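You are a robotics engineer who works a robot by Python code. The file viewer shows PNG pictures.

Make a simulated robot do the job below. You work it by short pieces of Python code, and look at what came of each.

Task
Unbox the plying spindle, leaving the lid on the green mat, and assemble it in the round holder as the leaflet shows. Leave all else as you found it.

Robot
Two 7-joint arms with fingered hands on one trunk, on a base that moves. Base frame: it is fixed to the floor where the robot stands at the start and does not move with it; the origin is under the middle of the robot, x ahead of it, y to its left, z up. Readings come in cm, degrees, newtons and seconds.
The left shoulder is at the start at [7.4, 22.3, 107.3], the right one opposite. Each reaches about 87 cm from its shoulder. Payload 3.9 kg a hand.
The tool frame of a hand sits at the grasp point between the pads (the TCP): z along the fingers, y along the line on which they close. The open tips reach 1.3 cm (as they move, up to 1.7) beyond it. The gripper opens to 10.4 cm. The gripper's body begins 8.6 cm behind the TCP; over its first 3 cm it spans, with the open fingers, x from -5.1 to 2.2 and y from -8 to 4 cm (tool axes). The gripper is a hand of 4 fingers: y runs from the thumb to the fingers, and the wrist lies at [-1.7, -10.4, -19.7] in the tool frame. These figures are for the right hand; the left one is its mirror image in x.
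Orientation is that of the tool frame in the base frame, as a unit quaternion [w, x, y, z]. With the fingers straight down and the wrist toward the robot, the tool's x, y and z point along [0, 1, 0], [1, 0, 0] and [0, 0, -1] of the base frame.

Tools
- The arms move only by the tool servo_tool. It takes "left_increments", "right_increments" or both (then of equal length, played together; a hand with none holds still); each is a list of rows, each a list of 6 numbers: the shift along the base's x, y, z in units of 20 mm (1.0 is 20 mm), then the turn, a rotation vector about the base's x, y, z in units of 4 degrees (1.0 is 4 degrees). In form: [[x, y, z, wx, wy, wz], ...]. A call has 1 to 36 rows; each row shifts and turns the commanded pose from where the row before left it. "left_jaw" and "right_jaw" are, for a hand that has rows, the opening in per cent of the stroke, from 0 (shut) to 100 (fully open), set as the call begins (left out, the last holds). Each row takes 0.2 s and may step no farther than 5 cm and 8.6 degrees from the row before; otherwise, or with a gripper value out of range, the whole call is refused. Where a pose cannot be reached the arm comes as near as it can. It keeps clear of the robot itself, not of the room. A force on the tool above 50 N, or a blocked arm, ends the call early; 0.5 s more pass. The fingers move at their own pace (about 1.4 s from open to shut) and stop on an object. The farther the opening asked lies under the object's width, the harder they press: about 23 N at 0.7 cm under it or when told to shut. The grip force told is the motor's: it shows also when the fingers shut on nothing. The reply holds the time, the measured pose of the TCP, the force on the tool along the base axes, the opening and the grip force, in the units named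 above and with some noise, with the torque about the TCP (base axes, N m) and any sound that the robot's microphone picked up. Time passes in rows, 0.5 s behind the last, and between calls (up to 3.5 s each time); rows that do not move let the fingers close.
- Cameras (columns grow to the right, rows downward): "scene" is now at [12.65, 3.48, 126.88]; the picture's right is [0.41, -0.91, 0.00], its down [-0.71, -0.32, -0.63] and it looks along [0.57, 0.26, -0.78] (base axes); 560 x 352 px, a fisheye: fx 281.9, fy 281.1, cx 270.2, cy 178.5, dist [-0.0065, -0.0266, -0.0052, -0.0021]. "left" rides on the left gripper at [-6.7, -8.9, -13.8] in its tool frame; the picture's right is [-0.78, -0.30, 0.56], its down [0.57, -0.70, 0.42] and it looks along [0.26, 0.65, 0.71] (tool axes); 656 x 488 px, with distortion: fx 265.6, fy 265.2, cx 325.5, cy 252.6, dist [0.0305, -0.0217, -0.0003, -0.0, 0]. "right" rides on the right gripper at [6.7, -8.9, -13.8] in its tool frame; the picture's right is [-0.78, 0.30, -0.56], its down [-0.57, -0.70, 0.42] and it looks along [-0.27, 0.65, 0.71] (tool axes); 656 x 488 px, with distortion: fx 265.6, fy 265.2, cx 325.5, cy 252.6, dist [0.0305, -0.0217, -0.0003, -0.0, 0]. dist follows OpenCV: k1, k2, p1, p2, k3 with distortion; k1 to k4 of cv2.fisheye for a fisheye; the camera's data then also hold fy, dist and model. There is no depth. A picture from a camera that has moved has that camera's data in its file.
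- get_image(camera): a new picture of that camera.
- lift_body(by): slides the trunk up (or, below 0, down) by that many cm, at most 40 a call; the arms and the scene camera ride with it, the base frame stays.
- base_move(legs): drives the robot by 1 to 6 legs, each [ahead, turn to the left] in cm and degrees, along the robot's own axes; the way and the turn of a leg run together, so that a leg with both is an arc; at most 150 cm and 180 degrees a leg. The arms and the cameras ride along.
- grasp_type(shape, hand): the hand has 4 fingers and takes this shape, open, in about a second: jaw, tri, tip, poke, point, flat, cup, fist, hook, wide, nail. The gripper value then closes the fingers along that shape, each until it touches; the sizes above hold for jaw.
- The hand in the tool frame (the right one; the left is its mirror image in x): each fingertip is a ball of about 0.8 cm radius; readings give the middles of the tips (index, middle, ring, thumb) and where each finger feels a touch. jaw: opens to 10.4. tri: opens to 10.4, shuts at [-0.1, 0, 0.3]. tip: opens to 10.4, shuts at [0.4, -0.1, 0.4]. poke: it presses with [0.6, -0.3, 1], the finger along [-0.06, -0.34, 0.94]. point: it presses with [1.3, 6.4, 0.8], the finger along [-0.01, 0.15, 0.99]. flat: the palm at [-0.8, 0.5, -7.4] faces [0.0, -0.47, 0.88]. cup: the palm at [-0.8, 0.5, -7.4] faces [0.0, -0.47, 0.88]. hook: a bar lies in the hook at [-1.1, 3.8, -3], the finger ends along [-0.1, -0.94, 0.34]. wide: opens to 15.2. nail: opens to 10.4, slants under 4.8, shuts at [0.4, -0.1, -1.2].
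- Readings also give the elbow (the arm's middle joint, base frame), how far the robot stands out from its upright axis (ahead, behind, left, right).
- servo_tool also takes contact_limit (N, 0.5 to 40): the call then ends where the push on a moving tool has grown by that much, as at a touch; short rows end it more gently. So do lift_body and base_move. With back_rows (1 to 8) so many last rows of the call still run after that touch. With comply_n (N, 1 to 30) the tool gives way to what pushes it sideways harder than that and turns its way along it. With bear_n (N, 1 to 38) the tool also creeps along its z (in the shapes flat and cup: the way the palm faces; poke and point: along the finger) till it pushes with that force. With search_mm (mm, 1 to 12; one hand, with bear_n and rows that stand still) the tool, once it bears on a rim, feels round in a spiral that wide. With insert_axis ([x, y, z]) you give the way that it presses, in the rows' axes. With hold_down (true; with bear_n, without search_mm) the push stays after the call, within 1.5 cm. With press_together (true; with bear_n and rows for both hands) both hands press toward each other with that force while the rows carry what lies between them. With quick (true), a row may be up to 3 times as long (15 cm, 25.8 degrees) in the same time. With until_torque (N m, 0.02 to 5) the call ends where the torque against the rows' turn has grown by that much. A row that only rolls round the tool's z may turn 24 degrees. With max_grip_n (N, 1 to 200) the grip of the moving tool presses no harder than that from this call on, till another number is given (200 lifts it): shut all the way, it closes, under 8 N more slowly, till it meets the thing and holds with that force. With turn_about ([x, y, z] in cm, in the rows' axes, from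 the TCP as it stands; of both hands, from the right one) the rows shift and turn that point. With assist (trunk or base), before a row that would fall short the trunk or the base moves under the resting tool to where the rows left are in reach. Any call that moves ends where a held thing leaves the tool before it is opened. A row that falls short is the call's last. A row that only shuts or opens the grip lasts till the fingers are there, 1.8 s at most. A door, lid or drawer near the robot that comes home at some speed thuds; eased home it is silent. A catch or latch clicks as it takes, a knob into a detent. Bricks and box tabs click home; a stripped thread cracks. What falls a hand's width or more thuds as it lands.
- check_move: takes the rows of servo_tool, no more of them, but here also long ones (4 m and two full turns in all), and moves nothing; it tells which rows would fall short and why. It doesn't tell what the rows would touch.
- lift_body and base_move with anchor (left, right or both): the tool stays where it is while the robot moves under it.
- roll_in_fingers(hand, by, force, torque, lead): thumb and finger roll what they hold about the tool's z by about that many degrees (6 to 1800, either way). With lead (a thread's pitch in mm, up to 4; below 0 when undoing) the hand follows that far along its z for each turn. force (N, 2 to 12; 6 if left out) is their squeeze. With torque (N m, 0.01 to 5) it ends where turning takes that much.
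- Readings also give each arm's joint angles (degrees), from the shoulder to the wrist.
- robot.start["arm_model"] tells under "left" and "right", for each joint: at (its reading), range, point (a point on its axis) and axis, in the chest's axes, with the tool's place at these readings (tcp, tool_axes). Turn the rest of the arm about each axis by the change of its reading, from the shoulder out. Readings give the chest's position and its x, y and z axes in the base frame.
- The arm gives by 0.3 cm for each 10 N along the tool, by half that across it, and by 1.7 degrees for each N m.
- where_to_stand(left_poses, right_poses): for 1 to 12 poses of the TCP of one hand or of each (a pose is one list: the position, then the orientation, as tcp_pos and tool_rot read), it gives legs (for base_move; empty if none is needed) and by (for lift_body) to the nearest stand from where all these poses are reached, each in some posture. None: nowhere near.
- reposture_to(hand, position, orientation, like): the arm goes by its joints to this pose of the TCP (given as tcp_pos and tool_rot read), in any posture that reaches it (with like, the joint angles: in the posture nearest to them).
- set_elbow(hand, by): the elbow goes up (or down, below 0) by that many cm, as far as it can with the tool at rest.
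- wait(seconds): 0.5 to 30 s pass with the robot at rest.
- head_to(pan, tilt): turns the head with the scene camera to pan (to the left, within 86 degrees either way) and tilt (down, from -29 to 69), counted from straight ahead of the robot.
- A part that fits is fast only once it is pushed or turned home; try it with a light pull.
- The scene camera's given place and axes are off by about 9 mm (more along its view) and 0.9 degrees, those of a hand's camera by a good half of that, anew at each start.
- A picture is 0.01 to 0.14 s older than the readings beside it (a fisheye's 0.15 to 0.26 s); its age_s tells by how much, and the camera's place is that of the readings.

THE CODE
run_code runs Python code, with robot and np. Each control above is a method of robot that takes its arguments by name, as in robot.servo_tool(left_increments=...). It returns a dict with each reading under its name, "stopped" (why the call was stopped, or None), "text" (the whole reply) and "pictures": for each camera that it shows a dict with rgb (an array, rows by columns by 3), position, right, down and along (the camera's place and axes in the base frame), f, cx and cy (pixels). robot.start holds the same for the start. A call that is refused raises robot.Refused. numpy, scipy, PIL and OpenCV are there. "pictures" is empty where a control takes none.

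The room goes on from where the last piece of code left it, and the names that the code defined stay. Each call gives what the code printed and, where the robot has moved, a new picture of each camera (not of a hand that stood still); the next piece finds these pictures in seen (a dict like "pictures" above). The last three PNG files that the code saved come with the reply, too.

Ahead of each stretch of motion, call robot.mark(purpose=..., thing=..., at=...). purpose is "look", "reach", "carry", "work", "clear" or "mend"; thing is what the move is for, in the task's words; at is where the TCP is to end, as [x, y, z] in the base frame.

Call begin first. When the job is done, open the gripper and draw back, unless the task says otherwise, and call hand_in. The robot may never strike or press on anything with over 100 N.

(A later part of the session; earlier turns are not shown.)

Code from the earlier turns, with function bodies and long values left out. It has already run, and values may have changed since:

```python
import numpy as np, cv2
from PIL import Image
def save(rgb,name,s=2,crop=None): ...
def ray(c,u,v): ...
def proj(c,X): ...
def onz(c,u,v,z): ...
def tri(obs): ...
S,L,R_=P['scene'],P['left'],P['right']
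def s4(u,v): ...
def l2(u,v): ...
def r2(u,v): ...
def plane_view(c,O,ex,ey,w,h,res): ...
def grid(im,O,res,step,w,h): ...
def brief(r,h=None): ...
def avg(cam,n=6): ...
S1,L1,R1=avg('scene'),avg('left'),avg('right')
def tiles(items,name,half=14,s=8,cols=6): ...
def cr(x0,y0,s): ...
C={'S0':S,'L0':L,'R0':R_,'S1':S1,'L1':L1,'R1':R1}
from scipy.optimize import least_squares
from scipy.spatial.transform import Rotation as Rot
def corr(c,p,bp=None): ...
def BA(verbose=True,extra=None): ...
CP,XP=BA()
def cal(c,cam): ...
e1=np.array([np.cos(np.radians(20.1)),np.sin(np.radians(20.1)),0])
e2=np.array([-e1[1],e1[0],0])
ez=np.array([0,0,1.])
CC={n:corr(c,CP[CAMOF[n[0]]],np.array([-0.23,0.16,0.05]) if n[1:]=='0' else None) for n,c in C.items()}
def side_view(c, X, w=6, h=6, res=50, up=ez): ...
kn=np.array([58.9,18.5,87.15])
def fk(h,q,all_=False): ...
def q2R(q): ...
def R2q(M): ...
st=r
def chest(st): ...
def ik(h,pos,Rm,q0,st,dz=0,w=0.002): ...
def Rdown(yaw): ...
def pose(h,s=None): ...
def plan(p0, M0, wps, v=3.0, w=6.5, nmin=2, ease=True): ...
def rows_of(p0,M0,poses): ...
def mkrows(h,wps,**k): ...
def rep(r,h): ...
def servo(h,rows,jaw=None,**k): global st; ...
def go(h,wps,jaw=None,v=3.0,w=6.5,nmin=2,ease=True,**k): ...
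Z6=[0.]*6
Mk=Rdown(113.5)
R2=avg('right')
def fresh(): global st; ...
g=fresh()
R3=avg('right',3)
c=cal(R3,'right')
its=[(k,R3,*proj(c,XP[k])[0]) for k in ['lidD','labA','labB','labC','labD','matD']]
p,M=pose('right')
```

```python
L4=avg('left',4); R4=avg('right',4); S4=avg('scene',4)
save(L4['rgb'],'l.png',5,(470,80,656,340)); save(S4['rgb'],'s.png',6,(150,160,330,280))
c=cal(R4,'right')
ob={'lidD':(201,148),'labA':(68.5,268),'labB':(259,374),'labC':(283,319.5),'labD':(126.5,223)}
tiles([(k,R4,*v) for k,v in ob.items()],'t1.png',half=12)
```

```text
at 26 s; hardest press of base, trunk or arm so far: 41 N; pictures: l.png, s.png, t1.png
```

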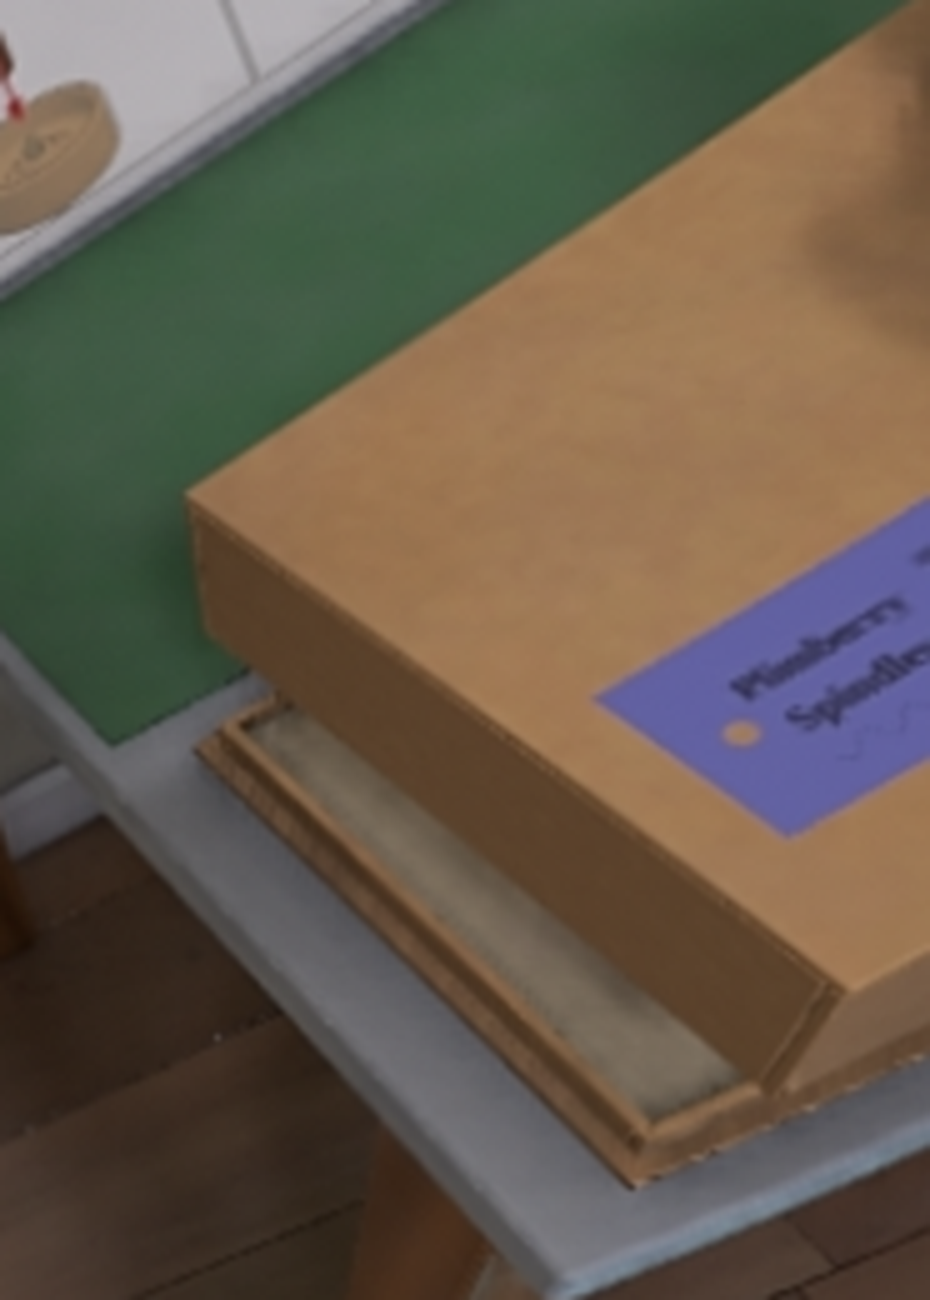

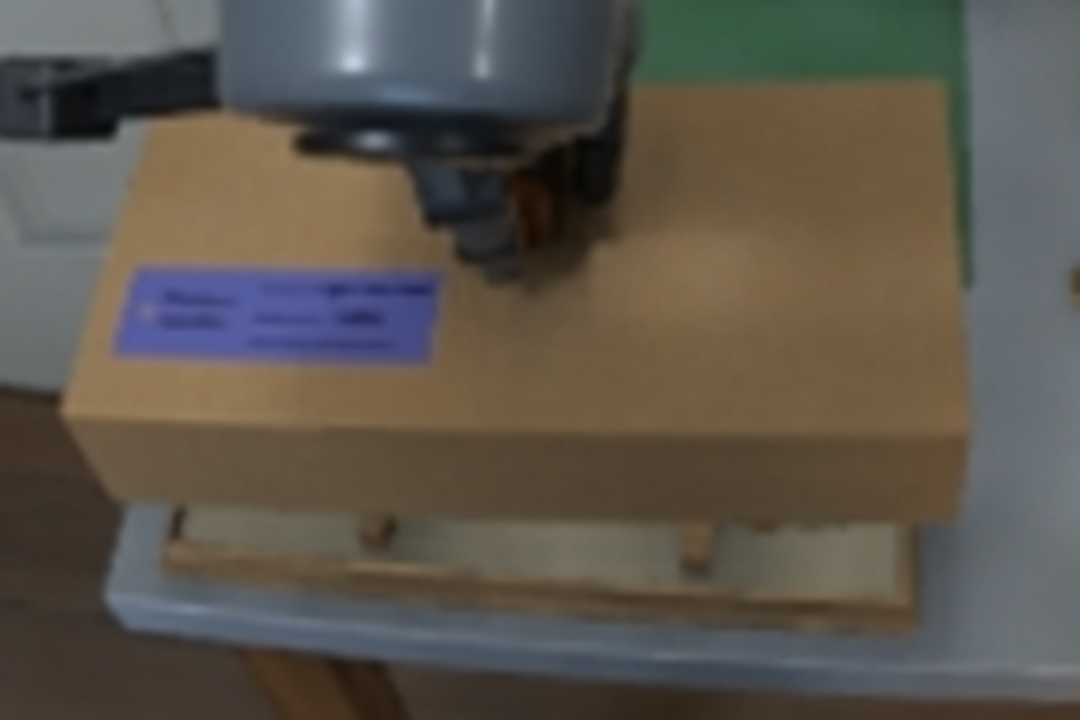

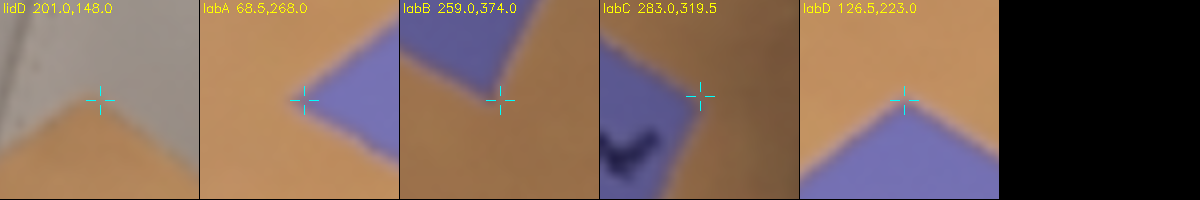

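```python
f_l=cr(470,80,5); f_s=cr(150,160,6)
obs=[(cal(R4,'right'),k,v) for k,v in {'lidD':(200.3,147.3),'labA':(67.5,268),'labB':(258,374.3),'labC':(283.3,320.3),'labD':(126.6,222.7)}.items()]
obs+=[(cal(L4,'left'),k,f_l(*v)) for k,v in {'lidD':(186,494),'lidA':(848,990),'labD':(593,698),'labA':(789,838)}.items()]
obs+=[(cal(S4,'scene'),k,f_s(*v)) for k,v in {'lidA':(60,412),'lidB':(970,433),'lidC':(944,79),'labA':(113,356),'labB':(429,366),'labD':(137,268)}.items()]
lc=np.mean([XP[k] for k in ['lidA','lidB','lidC','lidD']],0)
def f(x): return np.concatenate([proj(c,lc+x[:3]+Rot.from_rotvec(np.radians(x[3:])).apply(XP[k]-lc))[0]-v for c,k,v in obs])
s=least_squares(f,[0,0,7,0,0,0]); print(s.x.round(2),np.sqrt(np.mean(s.fun**2)))
lid_now=lc+s.x[:3]; Rl=Rot.from_rotvec(np.radians(s.x[3:]))
mc=np.mean([XP[k] for k in ['matA','matB','matC','matD']],0); print(lid_now,mc)
for k in ['lidA','lidB','lidC','lidD']: print(k,(lid_now+Rl.apply(XP[k]-lc)).round(2))
```

```text
[ 0.3   0.17  6.78 -0.33 -1.8   2.76] 1.430643268106608
[59.18447955 18.65672402 92.93962799] [53.5184362  34.34380646 80.41150786]
lidA [49.12  6.88 92.68]
lidB [74.61 17.61 93.44]
lidC [69.12 30.4  93.2 ]
lidD [43.9  19.74 92.44]
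at 26 s; hardest press of base, trunk or arm so far: 41 N; pictures: none, as the robot has not moved
```

```python
p,M=pose('right')
Mt=Rl.inv().as_matrix()@M
tgt=np.array([mc[0],mc[1],85.95])+Rl.inv().apply(p-lid_now)
print(tgt)
robot.mark(purpose="carry",thing="the lid, onto the green mat",at=[float(x) for x in tgt])
mid=np.r_[p[:2]+(tgt[:2]-p[:2])*0.5,p[2]+0.7]
go('right',[(mid,Mt),(np.r_[tgt[:2],p[2]-1.5],Mt),(tgt+ez*2.0,Mt)],v=2.2)
```

```text
[53.26505577 34.15935358 87.86803815]
t=29.1 stopped=None pos=[53.1, 34.0, 89.86] rot=[-0.014, -0.182, 0.983, 0.006] F=[0.1, -0.4, -0.8] T=[0.05, -0.02, -0.01] w=0.86 f=17.8
   q [80.3, 27.7, -69.9, 74.8, -130.9, 73.2, -109.7] elbow [92.98, 24.36, 113.51] tips [[0.69, 0.74, 0.4], [-1.12, 1.01, 0.36], [-3.03, 0.44, 0.01], [-0.01, -2.14, 0.35]]
   > right_touch: [[0.41, 0.54, 0.46], [-0.92, 0.64, 0.5], -, [-0.16, -1.42, 0.35]]
   > right joints allow a turn about the tool's z of: [70.0, -40.0]
at 29 s; hardest press of base, trunk or arm so far: 41 N; pictures: scene, right
```

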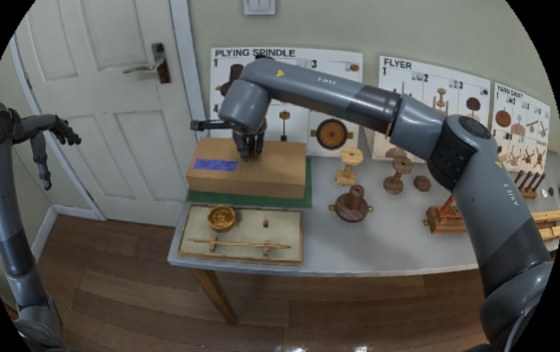

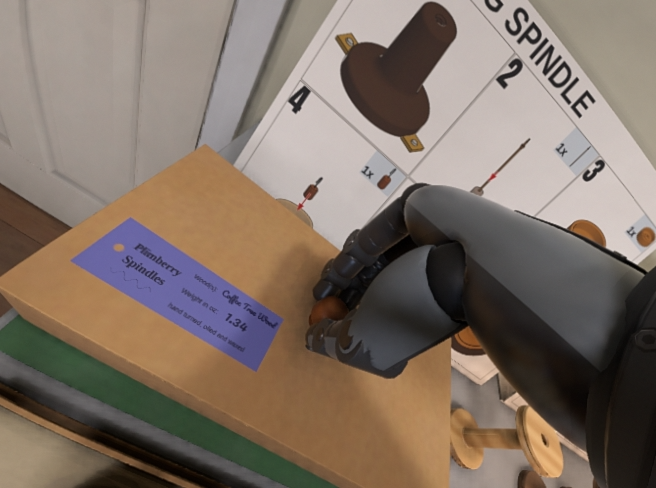

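```python
p,M=pose('right')
go('right',[(np.r_[tgt[:2],87.3],None)],v=0.5,ease=False,contact_limit=3)
L5=avg('left',6); R5=avg('right',4); S5=avg('scene',8)
save(L5['rgb'],'l.png',5,(440,40,656,340)); save(S5['rgb'],'s.png',7,(160,130,330,280)); save(R5['rgb'],'r.png',4,(340,80,656,260))
```

```text
t=30.9 stopped=stopped in row 6 (right hand): the force on the tool changed by as much as was asked; the commanded pose now lies on the row's line, as far along as the tool got pos=[53.39, 34.22, 87.74] rot=[-0.014, -0.182, 0.983, 0.005] F=[0.0, -0.4, 1.0] T=[-0.05, 0.0, -0.04] w=0.87 f=17.8
   q [78.8, 27.3, -71.3, 74.1, -132.1, 71.2, -108.9] elbow [93.13, 23.85, 112.54] tips [[0.69, 0.74, 0.4], [-1.12, 1.01, 0.36], [-3.03, 0.44, 0.01], [-0.01, -2.14, 0.35]]
   > right_touch: [[0.36, 0.56, 0.54], [-0.97, 0.58, 0.5], -, [-0.22, -1.56, 0.43]]
   > right joints allow a turn about the tool's z of: [70.0, -40.0]
   > stopped in row 6 (right hand): the force on the tool changed by as much as was asked; the commanded pose now lies on the row's line, as far along as the tool got
at 31 s; hardest press of base, trunk or arm so far: 41 N; pictures: scene, right, l.png, s.png, r.png
```

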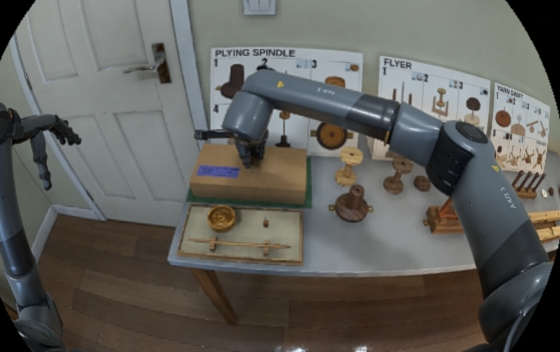

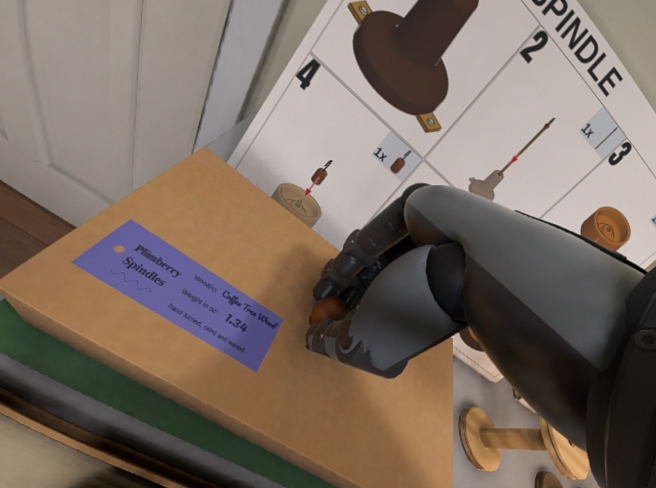

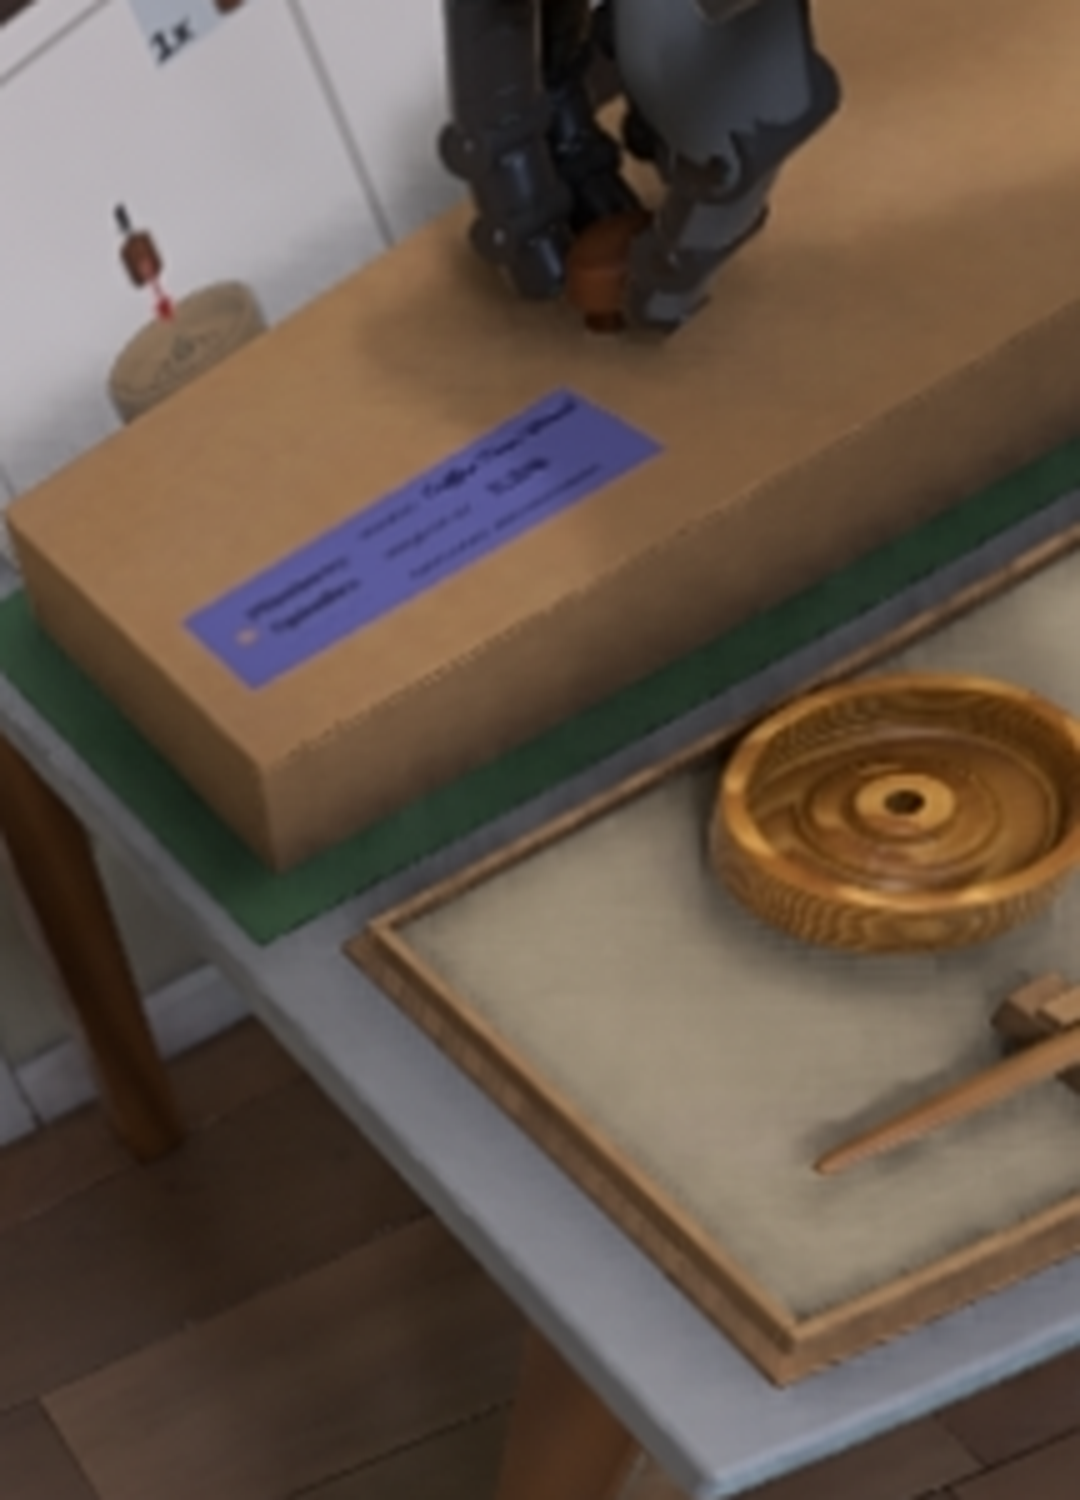

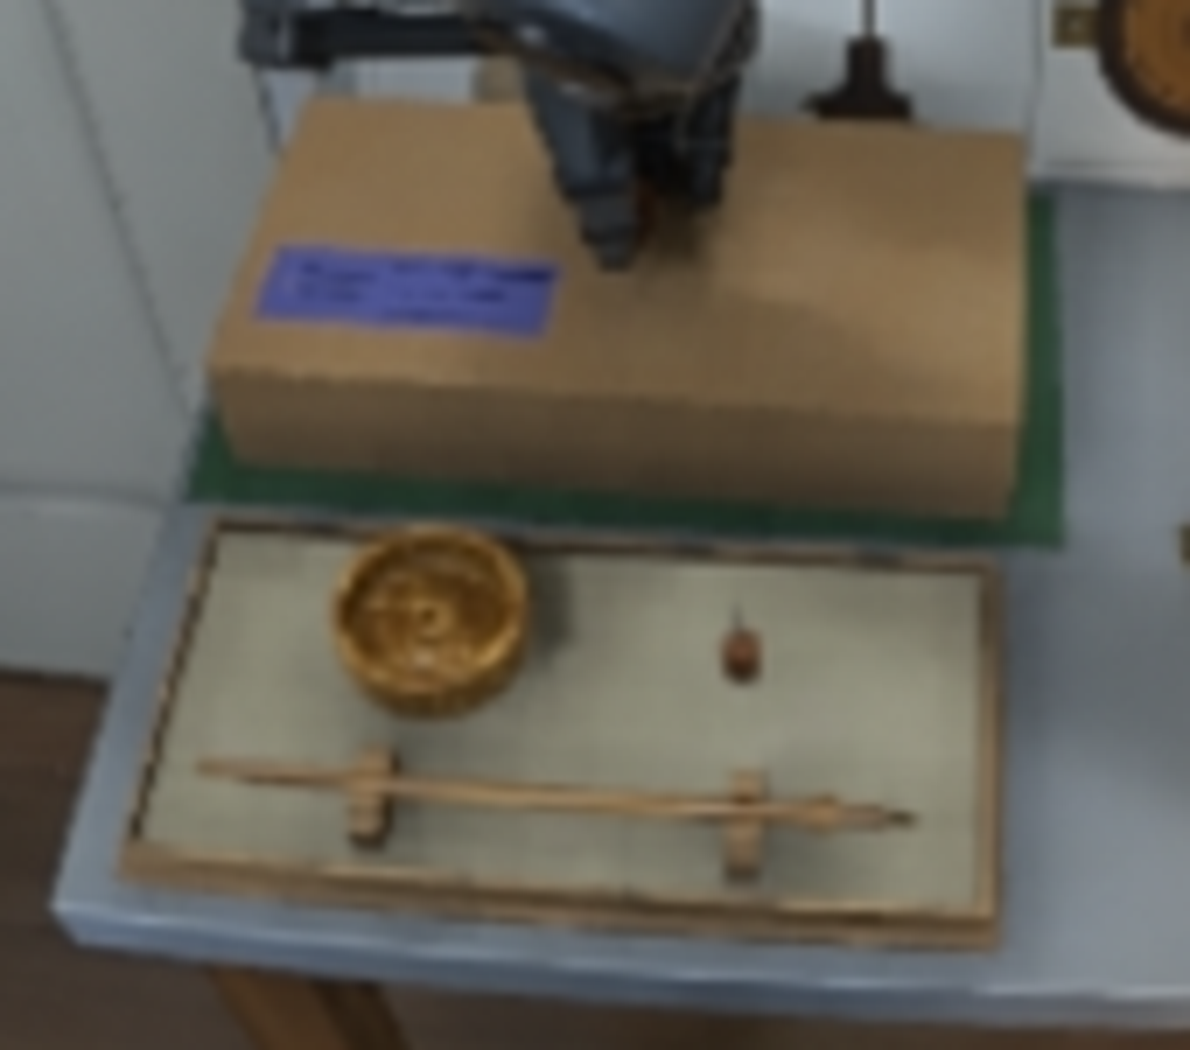

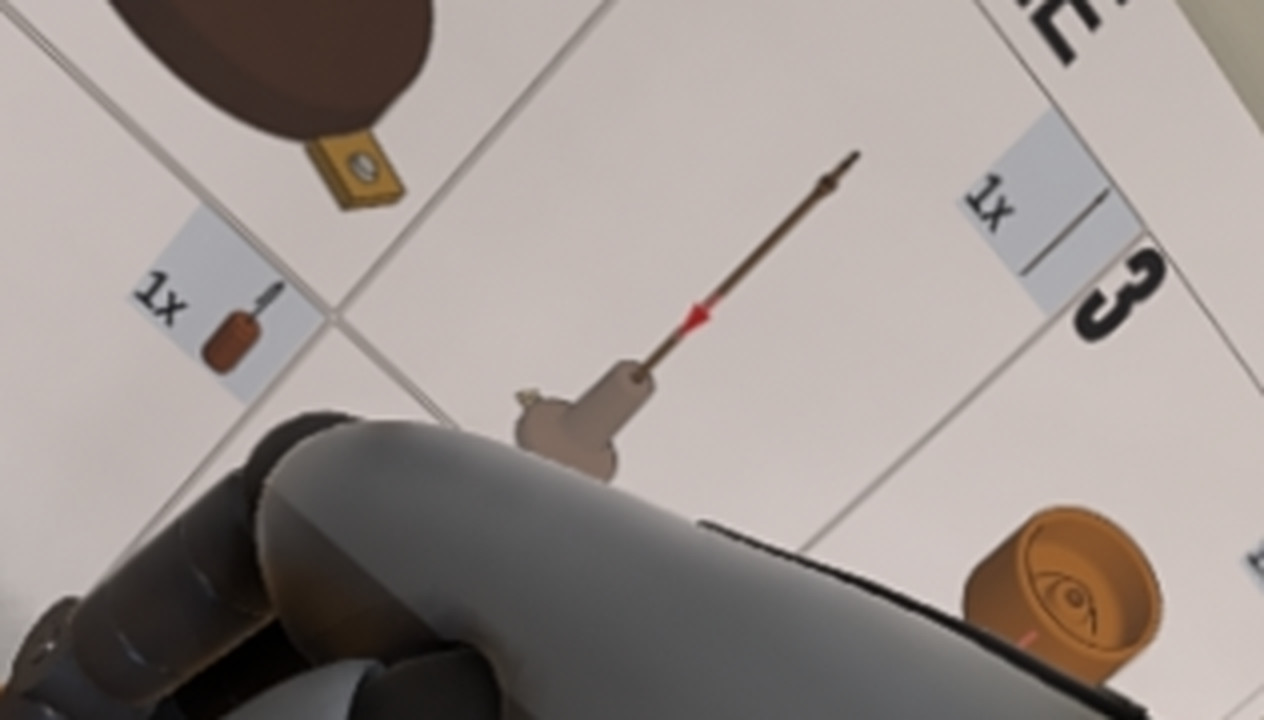

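```python
T0=np.array([47.5,3.7,0]); Mw=np.array([e1,e2,ez]).T
def W(u,v,z): return T0+Mw@np.array([u,v,z],float)
def U(X): return (Mw.T@(np.array(X,float)-T0)).round(2)
cl,cs=cal(L5,'left'),cal(S5,'scene')
f_l=cr(440,40,5); f_s=cr(160,130,7)
for nm,a,b in [('shaft tip',(815,1168),(196,767)),('whorl hole',(904,802),(431,617)),('tray rim D',(371,922),(213,516)),('tray rim A',(793,1340),(128,845)),('tray base A',(785,1387),(119,880))]:
    X,e=tri([(cl,*f_l(*a)),(cs,*f_s(*b))]); print(nm,X,U(X),e)
print('hole',U(XP['hole']),'robot',U([84.9,-20.57,0]))
def top_view(c,u0,u1,v0,v1,z,res=30,step=2):
    im=plane_view(c,W(u0,v1,z),e1,-e2,u1-u0,v1-v0,res).copy()
    for u in range(int(np.ceil(u0)),int(u1)+1):
        x=int((u-u0)*res); cv2.line(im,(x,0),(x,8),(255,255,0),1)
        if u%step==0: cv2.putText(im,str(u),(x-6,20),0,0.4,(255,255,0))
    for v in range(int(np.ceil(v0)),int(v1)+1):
        y=int((v1-v)*res); cv2.line(im,(0,y),(8,y),(255,255,0),1)
        if v%step==0: cv2.putText(im,str(v),(10,y+4),0,0.4,(255,255,0))
    for u in range(int(np.ceil(u0)),int(u1)+1):
        for v in range(int(np.ceil(v0)),int(v1)+1):
            if u%step==0 and v%step==0: cv2.circle(im,(int((u-u0)*res),int((v1-v)*res)),1,(0,255,255),-1)
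    return im
Image.fromarray(np.vstack([top_view(c,0,32,1,19,83,30) for c in (cs,cl)])).save('t.png')
```

```text
shaft tip [49.93 10.78 83.1 ] [ 4.72  5.81 83.1 ] [0.01, 0.01]
whorl hole [54.09 18.59 83.58] [11.31 11.72 83.58] [0.03, 0.03]
tray rim D [44.29 19.74 82.04] [ 2.5  16.17 82.04] [0.04, 0.04]
tray rim A [48.73  7.76 81.7 ] [ 2.55  3.39 81.7 ] [0.13, 0.13]
tray base A [48.53  6.99 80.56] [ 2.1   2.74 80.56] [0.05, 0.05]
hole [41.08 18.35 87.84] robot [ 26.78 -35.64   0.  ]
at 31 s; hardest press of base, trunk or arm so far: 41 N; pictures: t.png
```

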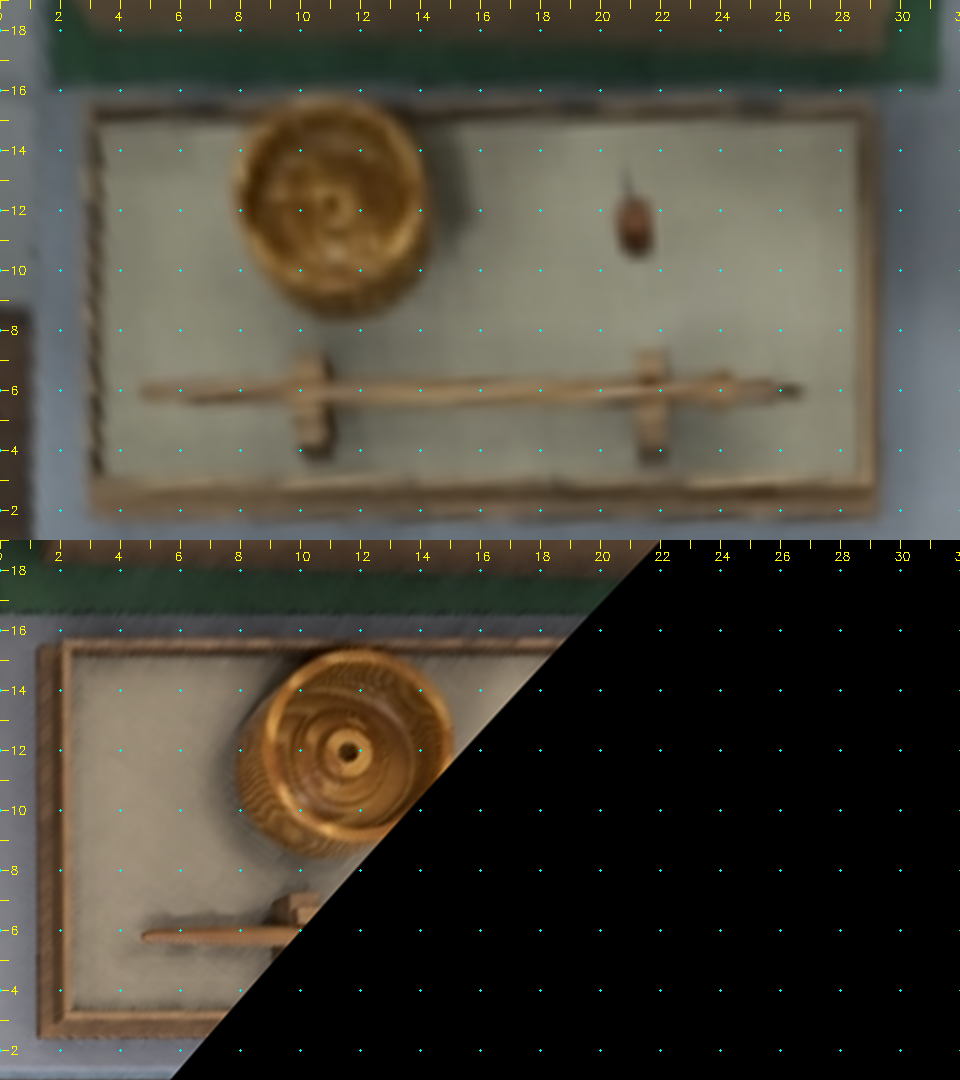

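```python
save(S1['rgb'],'s.png',7,(380,140,540,270))
save(L['rgb'],'l.png',7,(210,50,380,200))
```

```text
at 31 s; hardest press of base, trunk or arm so far: 41 N; pictures: s.png, l.png
```

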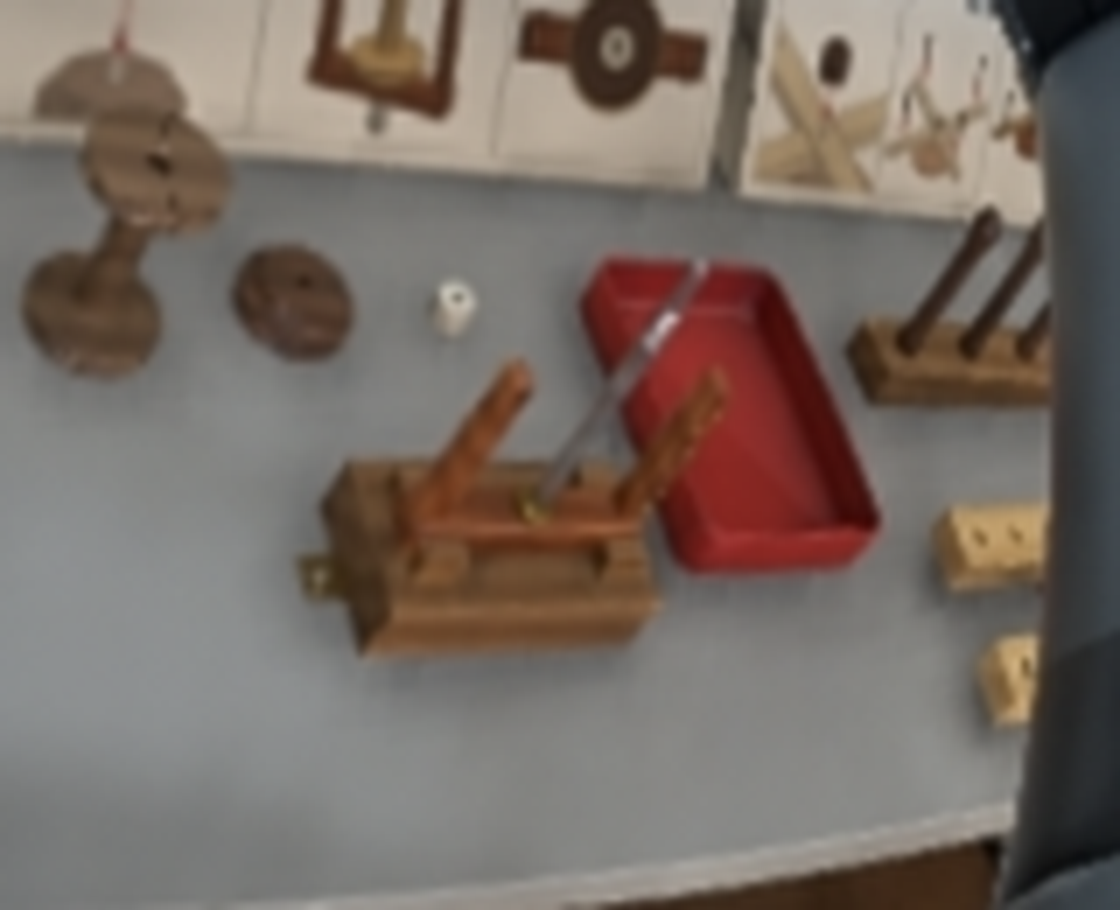

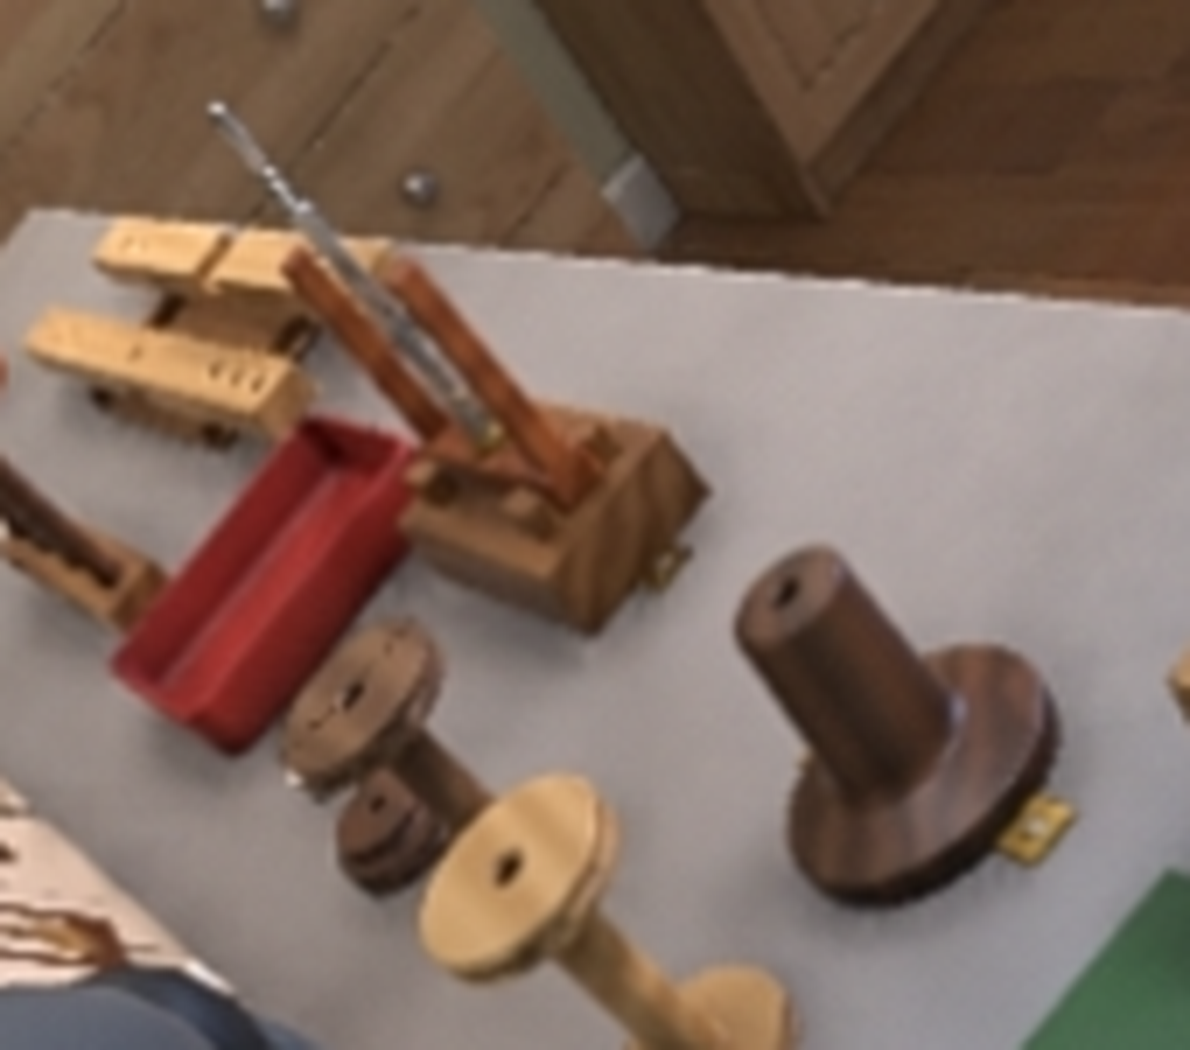

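```python
fa=cr(380,140,7); fb=cr(210,50,7)
for nm,a,b in [('flyer tip',(700,265),(215,108)),('flyer armL',(517,372),(402,268)),('flyer armR',(715,378),(297,262)),('bob2',(158,160),(351,695)),('flyer base',(362,657),(711,490))]:
    X,e=tri([(CC['S1'],*fa(*a)),(CC['L0'],*fb(*b))]); print(nm,U(X),e)
print('bob',U(XP['bob']))
def RT(yaw,pitch=0): # table-frame yaw of tool y, pitch: fingers swung toward tool y
    M=Rdown(yaw+20.1); return M@Rot.from_euler('x',-pitch,degrees=True).as_matrix()
def RH(h,d): # index up, fingers along table-frame direction d
    z=np.cos(np.radians(d))*e1+np.sin(np.radians(d))*e2; x=ez if h=='right' else -ez
    return np.array([x,np.cross(z,x),z]).T
def handcam(h,p,M):
    c0=R5 if h=='right' else L5
    s=1 if h=='right' else -1
    p0,M0=pose(h); d=dict(c0)
    d['position']=p+M@M0.T@(c0['position']-p0)
    for k in ('right','down','along'): d[k]=M@M0.T@c0[k]
    return cal(d,h)
q=np.array(st['right_joint angles'])
for (u,v,z,yw,pt) in [(53,9,98,110,15),(54,10,99,115,20),(52,7,98,105,20),(54,8,98,120,20)]:
    M=RT(yw,pt); p=W(u,v,z); c=handcam('right',p,M)
    qq,e,el=ik('right',p,M,q,st)
    print((u,v,z,yw,pt),'cam',U(c['position']),proj(c,[W(41.1,18.35,z_) for z_ in (87.8,95,103,108)]).round(0).tolist(),qq.round(0),round(e,2),U(el))
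q=np.array(st['left_joint angles'])
for nm,p,M in [('pre',W(18.3,5.85,90),RT(90)),('grasp',W(18.3,5.85,83.4),RT(90)),('ins0',W(41.1,18.35,103),RH('left',0)),('ins0',W(41.1,18.35,95),RH('left',0)),('ins15',W(41.1,18.35,103),RH('left',15)),('ins15',W(41.1,18.35,95),RH('left',15)),('wh',W(11.3,11.7,83.4),RT(45)),('whup',W(41.1,18.35,107),RT(45))]:
    q,e,el=ik('left',p,M,q,st); print(nm,q.round(0),round(e,2),U(el))
```

```text
flyer tip [68.47 14.45 97.94] [0.0, 0.0]
flyer armL [63.5  14.42 92.46] [0.03, 0.03]
flyer armR [73.04 14.5  92.34] [0.03, 0.03]
bob2 [54.03 26.3  89.36] [0.04, 0.04]
flyer base [62.16 11.1  80.56] [0.1, 0.1]
bob [40.78 28.27 89.23]
(53, 9, 98, 110, 15) cam [ 50.87  -4.28 109.05] [[236.0, 235.0], [267.0, 190.0], [313.0, 123.0], [351.0, 66.0]] [  84.  132. -100.  138.  -90.   20. -172.] 0.35 [ 74.59 -33.4  125.03]
(54, 10, 99, 115, 20) cam [ 53.42  -4.25 108.98] [[224.0, 249.0], [255.0, 205.0], [298.0, 141.0], [333.0, 90.0]] [  27.  142.  -39.  138. -146.   -6.  -92.] 0.0 [ 68.09 -29.97 136.17]
(52, 7, 98, 105, 20) cam [ 48.95  -6.93 107.98] [[235.0, 243.0], [266.0, 199.0], [311.0, 135.0], [347.0, 84.0]] [ 114.  147. -127.  144. -108.   30. -167.] 0.35 [ 73.68 -38.53 116.56]
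(54, 8, 98, 120, 20) cam [ 54.66  -6.24 107.98] [[251.0, 244.0], [282.0, 203.0], [326.0, 144.0], [361.0, 97.0]] [  33.  142.  -48.  140. -153.  -10.  -92.] 0.0 [ 68.85 -31.35 135.17]
pre [  14.   24.  -47.  139.   -2. -106.   51.] 0.0 [ -5.83 -21.05  88.86]
grasp [  8.  28. -50. 134.  -6. -94.  54.] 0.0 [ -7.68 -24.77  88.68]
ins0 [ 12.  -7. -31. 112.  34. -40.  63.] 0.0 [  8.82 -21.61  87.25]
ins0 [  9.  -1. -34. 105.  45. -28.  54.] 0.0 [  5.85 -22.84  86.58]
ins15 [ -3. -23. -37. 112.   6. -35.  64.] 0.0 [ 16.97 -28.32  88.72]
ins15 [ -5. -15. -37. 105.  14. -23.  62.] 0.0 [ 13.47 -29.25  87.23]
wh [ 11.  44. -27. 128.  46. -72.   1.] 0.0 [-15.1  -23.37  93.91]
whup [ 68.   6. -39.  95.  44. -94.  28.] 0.0 [  7.37  -1.03 105.99]
at 31 s; hardest press of base, trunk or arm so far: 41 N; pictures: none, as the robot has not moved
```

```python
q=np.array(st['right_joint angles'])
for (u,v,z,yw,pt) in [(56,18,101,145,10),(56,18,101,140,0),(55,19,100,150,10),(55,16,100,135,10)]:
    M=RT(yw,pt); p=W(u,v,z); c=handcam('right',p,M)
    qq,e,el=ik('right',p,M,q,st)
    print((u,v,z,yw,pt),'cam',U(c['position']),proj(c,[W(41.1,18.35,z_) for z_ in (87.8,95,103,108)]).round(0).tolist(),qq.round(0),round(e,2),U(el))
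def pad(a,n): return a+[Z6]*(n-len(a))
p,M=pose('right'); print(U(p))
rr=mkrows('right',[(p+ez*5.5,None),(W(27,24,99),RT(103,2)),(W(56,18,101),RT(145,10))],v=3.2)
lr=mkrows('left',[(W(10,5.85,97),RT(90)),(W(18.3,5.85,89),RT(90))],v=2.8)
n=max(len(rr),len(lr)); print(len(rr),len(lr))
rr=pad(rr,n); lr=[Z6]*(n-len(lr))+lr
print(robot.check_move(right_increments=rr,left_increments=lr)['text'])
```

```text
(56, 18, 101, 145, 10) cam [ 61.04   6.48 113.03] [[230.0, 241.0], [256.0, 202.0], [296.0, 141.0], [331.0, 88.0]] [ 136.  103. -147.  121.  -99.   22. -172.] 14.59 [ 74.42 -20.09 127.43]
(56, 18, 101, 140, 0) cam [ 58.3    7.53 114.71] [[234.0, 218.0], [256.0, 181.0], [294.0, 116.0], [330.0, 53.0]] [ 140.  100. -147.  119.  -92.   35. -172.] 12.76 [ 73.66 -19.3  128.91]
(55, 19, 100, 150, 10) cam [ 61.03   7.96 112.03] [[236.0, 243.0], [264.0, 203.0], [307.0, 140.0], [345.0, 84.0]] [ 132.   98. -147.  120. -101.   15. -172.] 15.52 [ 73.44 -18.03 128.65]
(55, 16, 100, 135, 10) cam [ 57.97   3.78 112.03] [[230.0, 241.0], [257.0, 200.0], [300.0, 135.0], [338.0, 78.0]] [  73.  112.  -80.  126.  -93.   28. -172.] 10.27 [ 75.67 -23.33 125.13]
[16.02 26.64 87.74]
19 18
left hand would fall short: row 7, 8, 9, 10, 11, 12, 13, 14, 15, 16, 17 (row 7: joint 1, 4 at its end (1 is at the shoulder); short by 1.0 cm and 0.0 degrees; another posture of the arm reaches the last pose; with assist the robot looks for a place from which the rows are in reach)
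right hand would fall short: row 13, 14, 15, 16, 17, 18, 19 (row 13: joint 7 at its end (1 is at the shoulder); short by 1.6 cm and 3.0 degrees; another posture of the arm reaches the last pose; with assist the robot looks for a place from which the rows are in reach)
left fingertips at the last pose, as now bent (base frame): [[61.7, 21.5, 88.8], [59.5, 20.8, 88.7], [57.3, 19.9, 89.1], [64.7, 9.9, 89.0]]
right fingertips at the last pose, as now bent (base frame): [[92.9, 39.5, 100.7], [93.2, 41.3, 100.8], [94.3, 42.9, 101.0], [95.8, 39.4, 100.3]]
at 31 s; hardest press of base, trunk or arm so far: 41 N; pictures: scene
```

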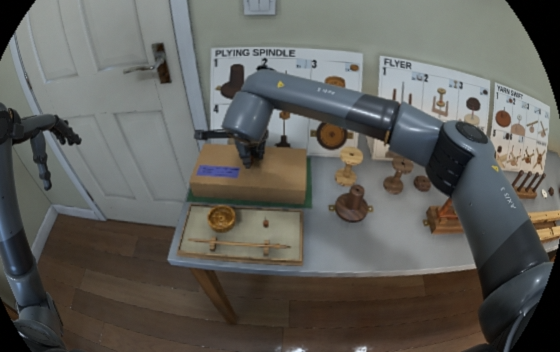

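```python
def chk(h,wps,**k):
    rows=mkrows(h,wps,**k); t=robot.check_move(**{h+'_increments':rows})['text']
    return len(rows),[l for l in t.split('\n') if 'fingertips' not in l]
print(chk('left',[(W(-2,14,96),RT(90)),(W(12,9,92),RT(90)),(W(18.3,5.85,89),RT(90)),(W(18.3,5.85,83.4),RT(90))],v=2.8))
print(chk('left',[(W(-2,16,98),RT(80)),(W(18.3,12,93),RT(90)),(W(18.3,5.85,83.4),RT(90))],v=2.8))
print(chk('left',[(W(-2,16,98),RT(90)),(W(18.3,12,93),RT(90)),(W(18.3,5.85,83.4),RT(90)),(W(18.3,5.85,88),RT(90)),(W(41.1,18.35,104),RH('left',0)),(W(41.1,18.35,95),RH('left',0))],v=4,w=8))
for (u,v,z,yw,pt) in [(58,14,102,100,0),(58,16,102,110,0),(58,18,103,115,0),(57,18,102,105,10),(57,20,102,115,10),(57,22,102,120,0),(56,22,102,110,20)]:
    M_=RT(yw,pt); p_=W(u,v,z); c=handcam('right',p_,M_)
    print((u,v,z,yw,pt),'cam',U(c['position']),proj(c,[W(41.1,18.35,z_) for z_ in (87.8,95,103,108)]).round(0).tolist(),chk('right',[(p+ez*5.5,None),(W(27,25,99),RT(95,0)),(p_,M_)],v=3.2))
```

```text
(22, ['every row is in reach'])
(24, ['left hand would fall short: row 15, 16, 17 (row 15: the arm would meet the other arm; short by 1.8 cm and 1.0 degrees; another posture of the arm reaches the last pose; with assist the robot looks for a place from which the rows are in reach)'])
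(35, ['left hand would fall short: row 12, 13, 14, 22, 23, 24, 25, 26, 27, 28, 29, 30, 31, 32, 33, 34 (row 12: the arm would meet the other arm; short by 0.9 cm and 0.0 degrees; another posture of the arm reaches the last pose; with assist the robot looks for a place from which the rows are in reach)'])
(58, 14, 102, 100, 0) cam [ 53.03   4.5  115.71] [[154.0, 211.0], [161.0, 165.0], [175.0, 81.0], [190.0, -7.0]] (20, ['every row is in reach'])
(58, 16, 102, 110, 0) cam [ 54.75   5.78 115.71] [[166.0, 211.0], [176.0, 167.0], [194.0, 86.0], [213.0, 4.0]] (20, ['right hand would fall short: row 18, 20 (row 18: joint 7 at its end (1 is at the shoulder); short by 2.2 cm and 1.0 degrees; another posture of the arm reaches the last pose; with assist the robot looks for a place from which the rows are in reach)'])
(58, 18, 103, 115, 0) cam [ 55.65   7.54 116.71] [[161.0, 219.0], [170.0, 176.0], [185.0, 101.0], [201.0, 23.0]] (20, ['right hand would fall short: row 17, 18, 19 (row 17: joint 7 at its end (1 is at the shoulder); short by 2.4 cm and 2.0 degrees; another posture of the arm reaches the last pose; with assist the robot looks for a place from which the rows are in reach)'])
(57, 18, 102, 105, 10) cam [ 53.46   5.93 114.03] [[119.0, 252.0], [131.0, 201.0], [153.0, 113.0], [175.0, 25.0]] (20, ['every row is in reach'])
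(57, 20, 102, 115, 10) cam [ 55.61   7.5  114.03] [[127.0, 248.0], [141.0, 198.0], [164.0, 112.0], [187.0, 28.0]] (19, ['right hand would fall short: row 16, 17, 18 (row 16: joint 7 at its end (1 is at the shoulder); short by 1.6 cm and 1.0 degrees; another posture of the arm reaches the last pose; with assist the robot looks for a place from which the rows are in reach)'])
(57, 22, 102, 120, 0) cam [ 55.57  11.37 115.71] [[139.0, 227.0], [143.0, 182.0], [152.0, 96.0], [162.0, 2.0]] (19, ['right hand would fall short: row 15, 16, 17, 18 (row 15: joint 7 at its end (1 is at the shoulder); short by 0.6 cm and 1.0 degrees; another posture of the arm reaches the last pose; with assist the robot looks for a place from which the rows are in reach)'])
(56, 22, 102, 110, 20) cam [ 54.18   7.86 111.98] [[66.0, 294.0], [85.0, 232.0], [117.0, 129.0], [148.0, 33.0]] (19, ['right hand would fall short: row 18 (row 18: joint 7 at its end (1 is at the shoulder); short by 1.6 cm and 2.0 degrees; another posture of the arm reaches the last pose; with assist the robot looks for a place from which the rows are in reach)'])
at 31 s; hardest press of base, trunk or arm so far: 41 N; pictures: scene
```

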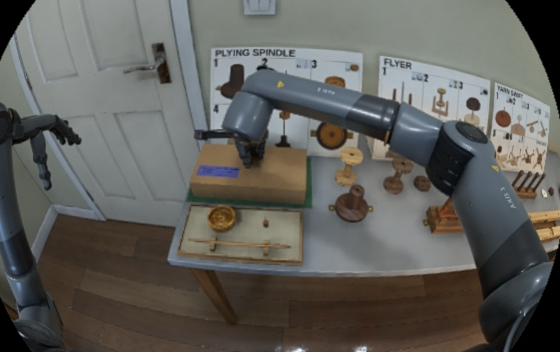

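```python
p,M=pose('right')
PR,MR=W(56,14,101),RT(100,10)
rr=mkrows('right',[(p+ez*5.5,None),(W(27,24,99),RT(93,2)),(PR,MR)],v=3.2)
lr=mkrows('left',[(W(-2,14,96),RT(90)),(W(12,9,92),RT(90)),(W(18.3,5.85,88.5),RT(90))],v=2.8)
n=max(len(rr),len(lr))+3; rr=pad(rr,n); lr=[Z6]*(n-len(lr))+lr
t=robot.check_move(right_increments=rr,left_increments=lr)['text']; print(t)
if t.startswith('every row'):
    robot.mark(purpose="clear",thing="the lid on the green mat",at=[float(x) for x in PR])
    servo('right',[Z6],jaw=45)
    robot.mark(purpose="reach",thing="the spindle's shaft in the box",at=[float(x) for x in W(18.3,5.85,83.4)])
    st=robot.servo_tool(right_increments=rr,left_increments=lr,left_jaw=28); rep(st,'right'); rep(st,'left')
```

```text
every row is in reach
left fingertips at the last pose, as now bent (base frame): [[61.7, 21.5, 88.3], [59.5, 20.8, 88.2], [57.3, 19.9, 88.6], [64.7, 9.9, 88.5]]
right fingertips at the last pose, as now bent (base frame): [[94.2, 36.6, 100.8], [95.7, 37.6, 100.8], [97.7, 38.0, 101.1], [96.3, 34.4, 100.3]]
t=32.5 stopped=None pos=[53.5, 34.29, 87.7] rot=[-0.014, -0.182, 0.983, 0.005] F=[1.0, 0.1, 0.6] T=[0.02, 0.03, -0.01] w=4.67 f=0.2
   q [78.7, 27.5, -71.4, 74.3, -132.2, 71.2, -108.9] elbow [93.55, 24.17, 112.37] tips [[0.89, 3.1, 0.42], [-1.03, 3.16, 0.35], [-3.21, 3.18, 0.02], [0.01, -3.3, 0.31]]
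   > left_mean force: [-0.14, -0.13, -0.02]
   > right_mean force: [-0.18, -0.16, 0.42]
   > right joints allow a turn about the tool's z of: [70.0, -40.0]
t=37.5 stopped=None pos=[95.26, 36.16, 101.01] rot=[-0.025, -0.254, 0.963, 0.084] F=[0.1, 0.1, -0.2] T=[0.03, 0.02, 0.01] w=4.67 f=0.1
   q [58.4, 124.9, -65.2, 126.6, -85.1, 28.9, -158.3] elbow [127.1, 2.39, 128.02] tips [[0.89, 3.1, 0.42], [-1.03, 3.16, 0.35], [-3.21, 3.06, 0.0], [0.03, -3.22, 0.26]]
   > left joints allow a turn about the tool's z of: [270.0, -20.0]
   > right joints allow a turn about the tool's z of: [340.0, 0.0]
t=37.5 stopped=None pos=[62.49, 15.44, 88.67] rot=[-0.002, -0.174, 0.985, 0.0] F=[0.7, 0.0, -0.1] T=[0.0, 0.01, -0.01] w=2.69 f=0.2
   q [21.2, 37.0, -52.2, 140.7, 6.9, -101.9, 64.4] elbow [43.23, -17.51, 92.99] tips [[-0.84, 2.14, 0.39], [1.07, 2.36, 0.43], [3.07, 2.28, 0.0], [0.01, -2.34, 0.28]]
   > left joints allow a turn about the tool's z of: [270.0, -20.0]
   > right joints allow a turn about the tool's z of: [340.0, 0.0]
at 37 s; hardest press of base, trunk or arm so far: 41 N; pictures: scene, right, left
```

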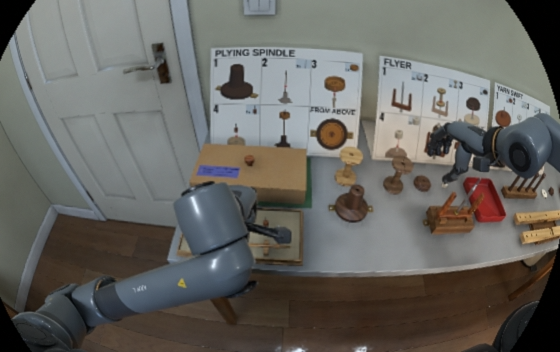

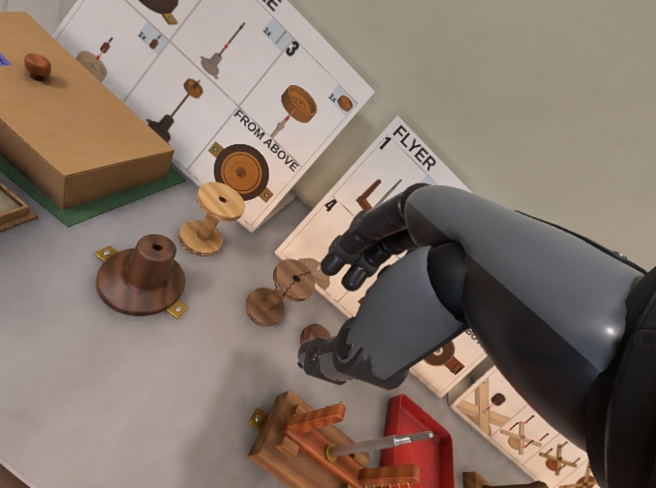

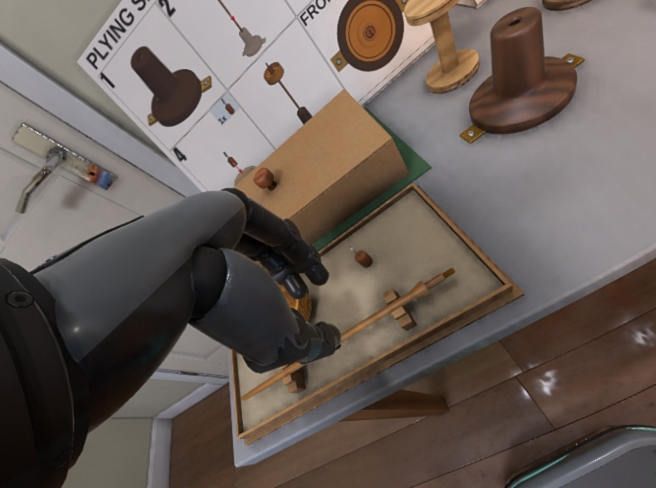

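```python
L6=avg('left',8); R6=avg('right',6); S6=avg('scene',6)
st6=st
save(L6['rgb'],'l.png',8,(330,225,480,345))
c=cal(L6,'left'); c2=cal(R6,'right')
its=[(k+' L',L6,*proj(c,XP[k])[0]) for k in ['hole','matB','leafTL']]+[('tip L',L6,*proj(c,W(4.72,5.81,83.1))[0])]
its+=[(k+' R',R6,*proj(c2,XP[k])[0]) for k in ['hole','bob','matB','matC']]
its+=[('scrL L',L6,472,133),('scrR L',L6,574,60),('scrL R',R6,105,253),('scrR R',R6,178,310),('scrL S',S6,331.5,207),('scrR S',S6,370,208.5),('scrL L0',L,358,168.5),('scrL R0',R_,117,101)]
p,M=pose('left')
for i,t in enumerate(st['left_fingertips']): its.append((f'tip{i}',L6,*proj(c,p+M@np.array(t))[0]))
tiles(its,'t1.png',half=14,s=8,cols=5)
```

```text
at 37 s; hardest press of base, trunk or arm so far: 41 N; pictures: l.png, t1.png
```

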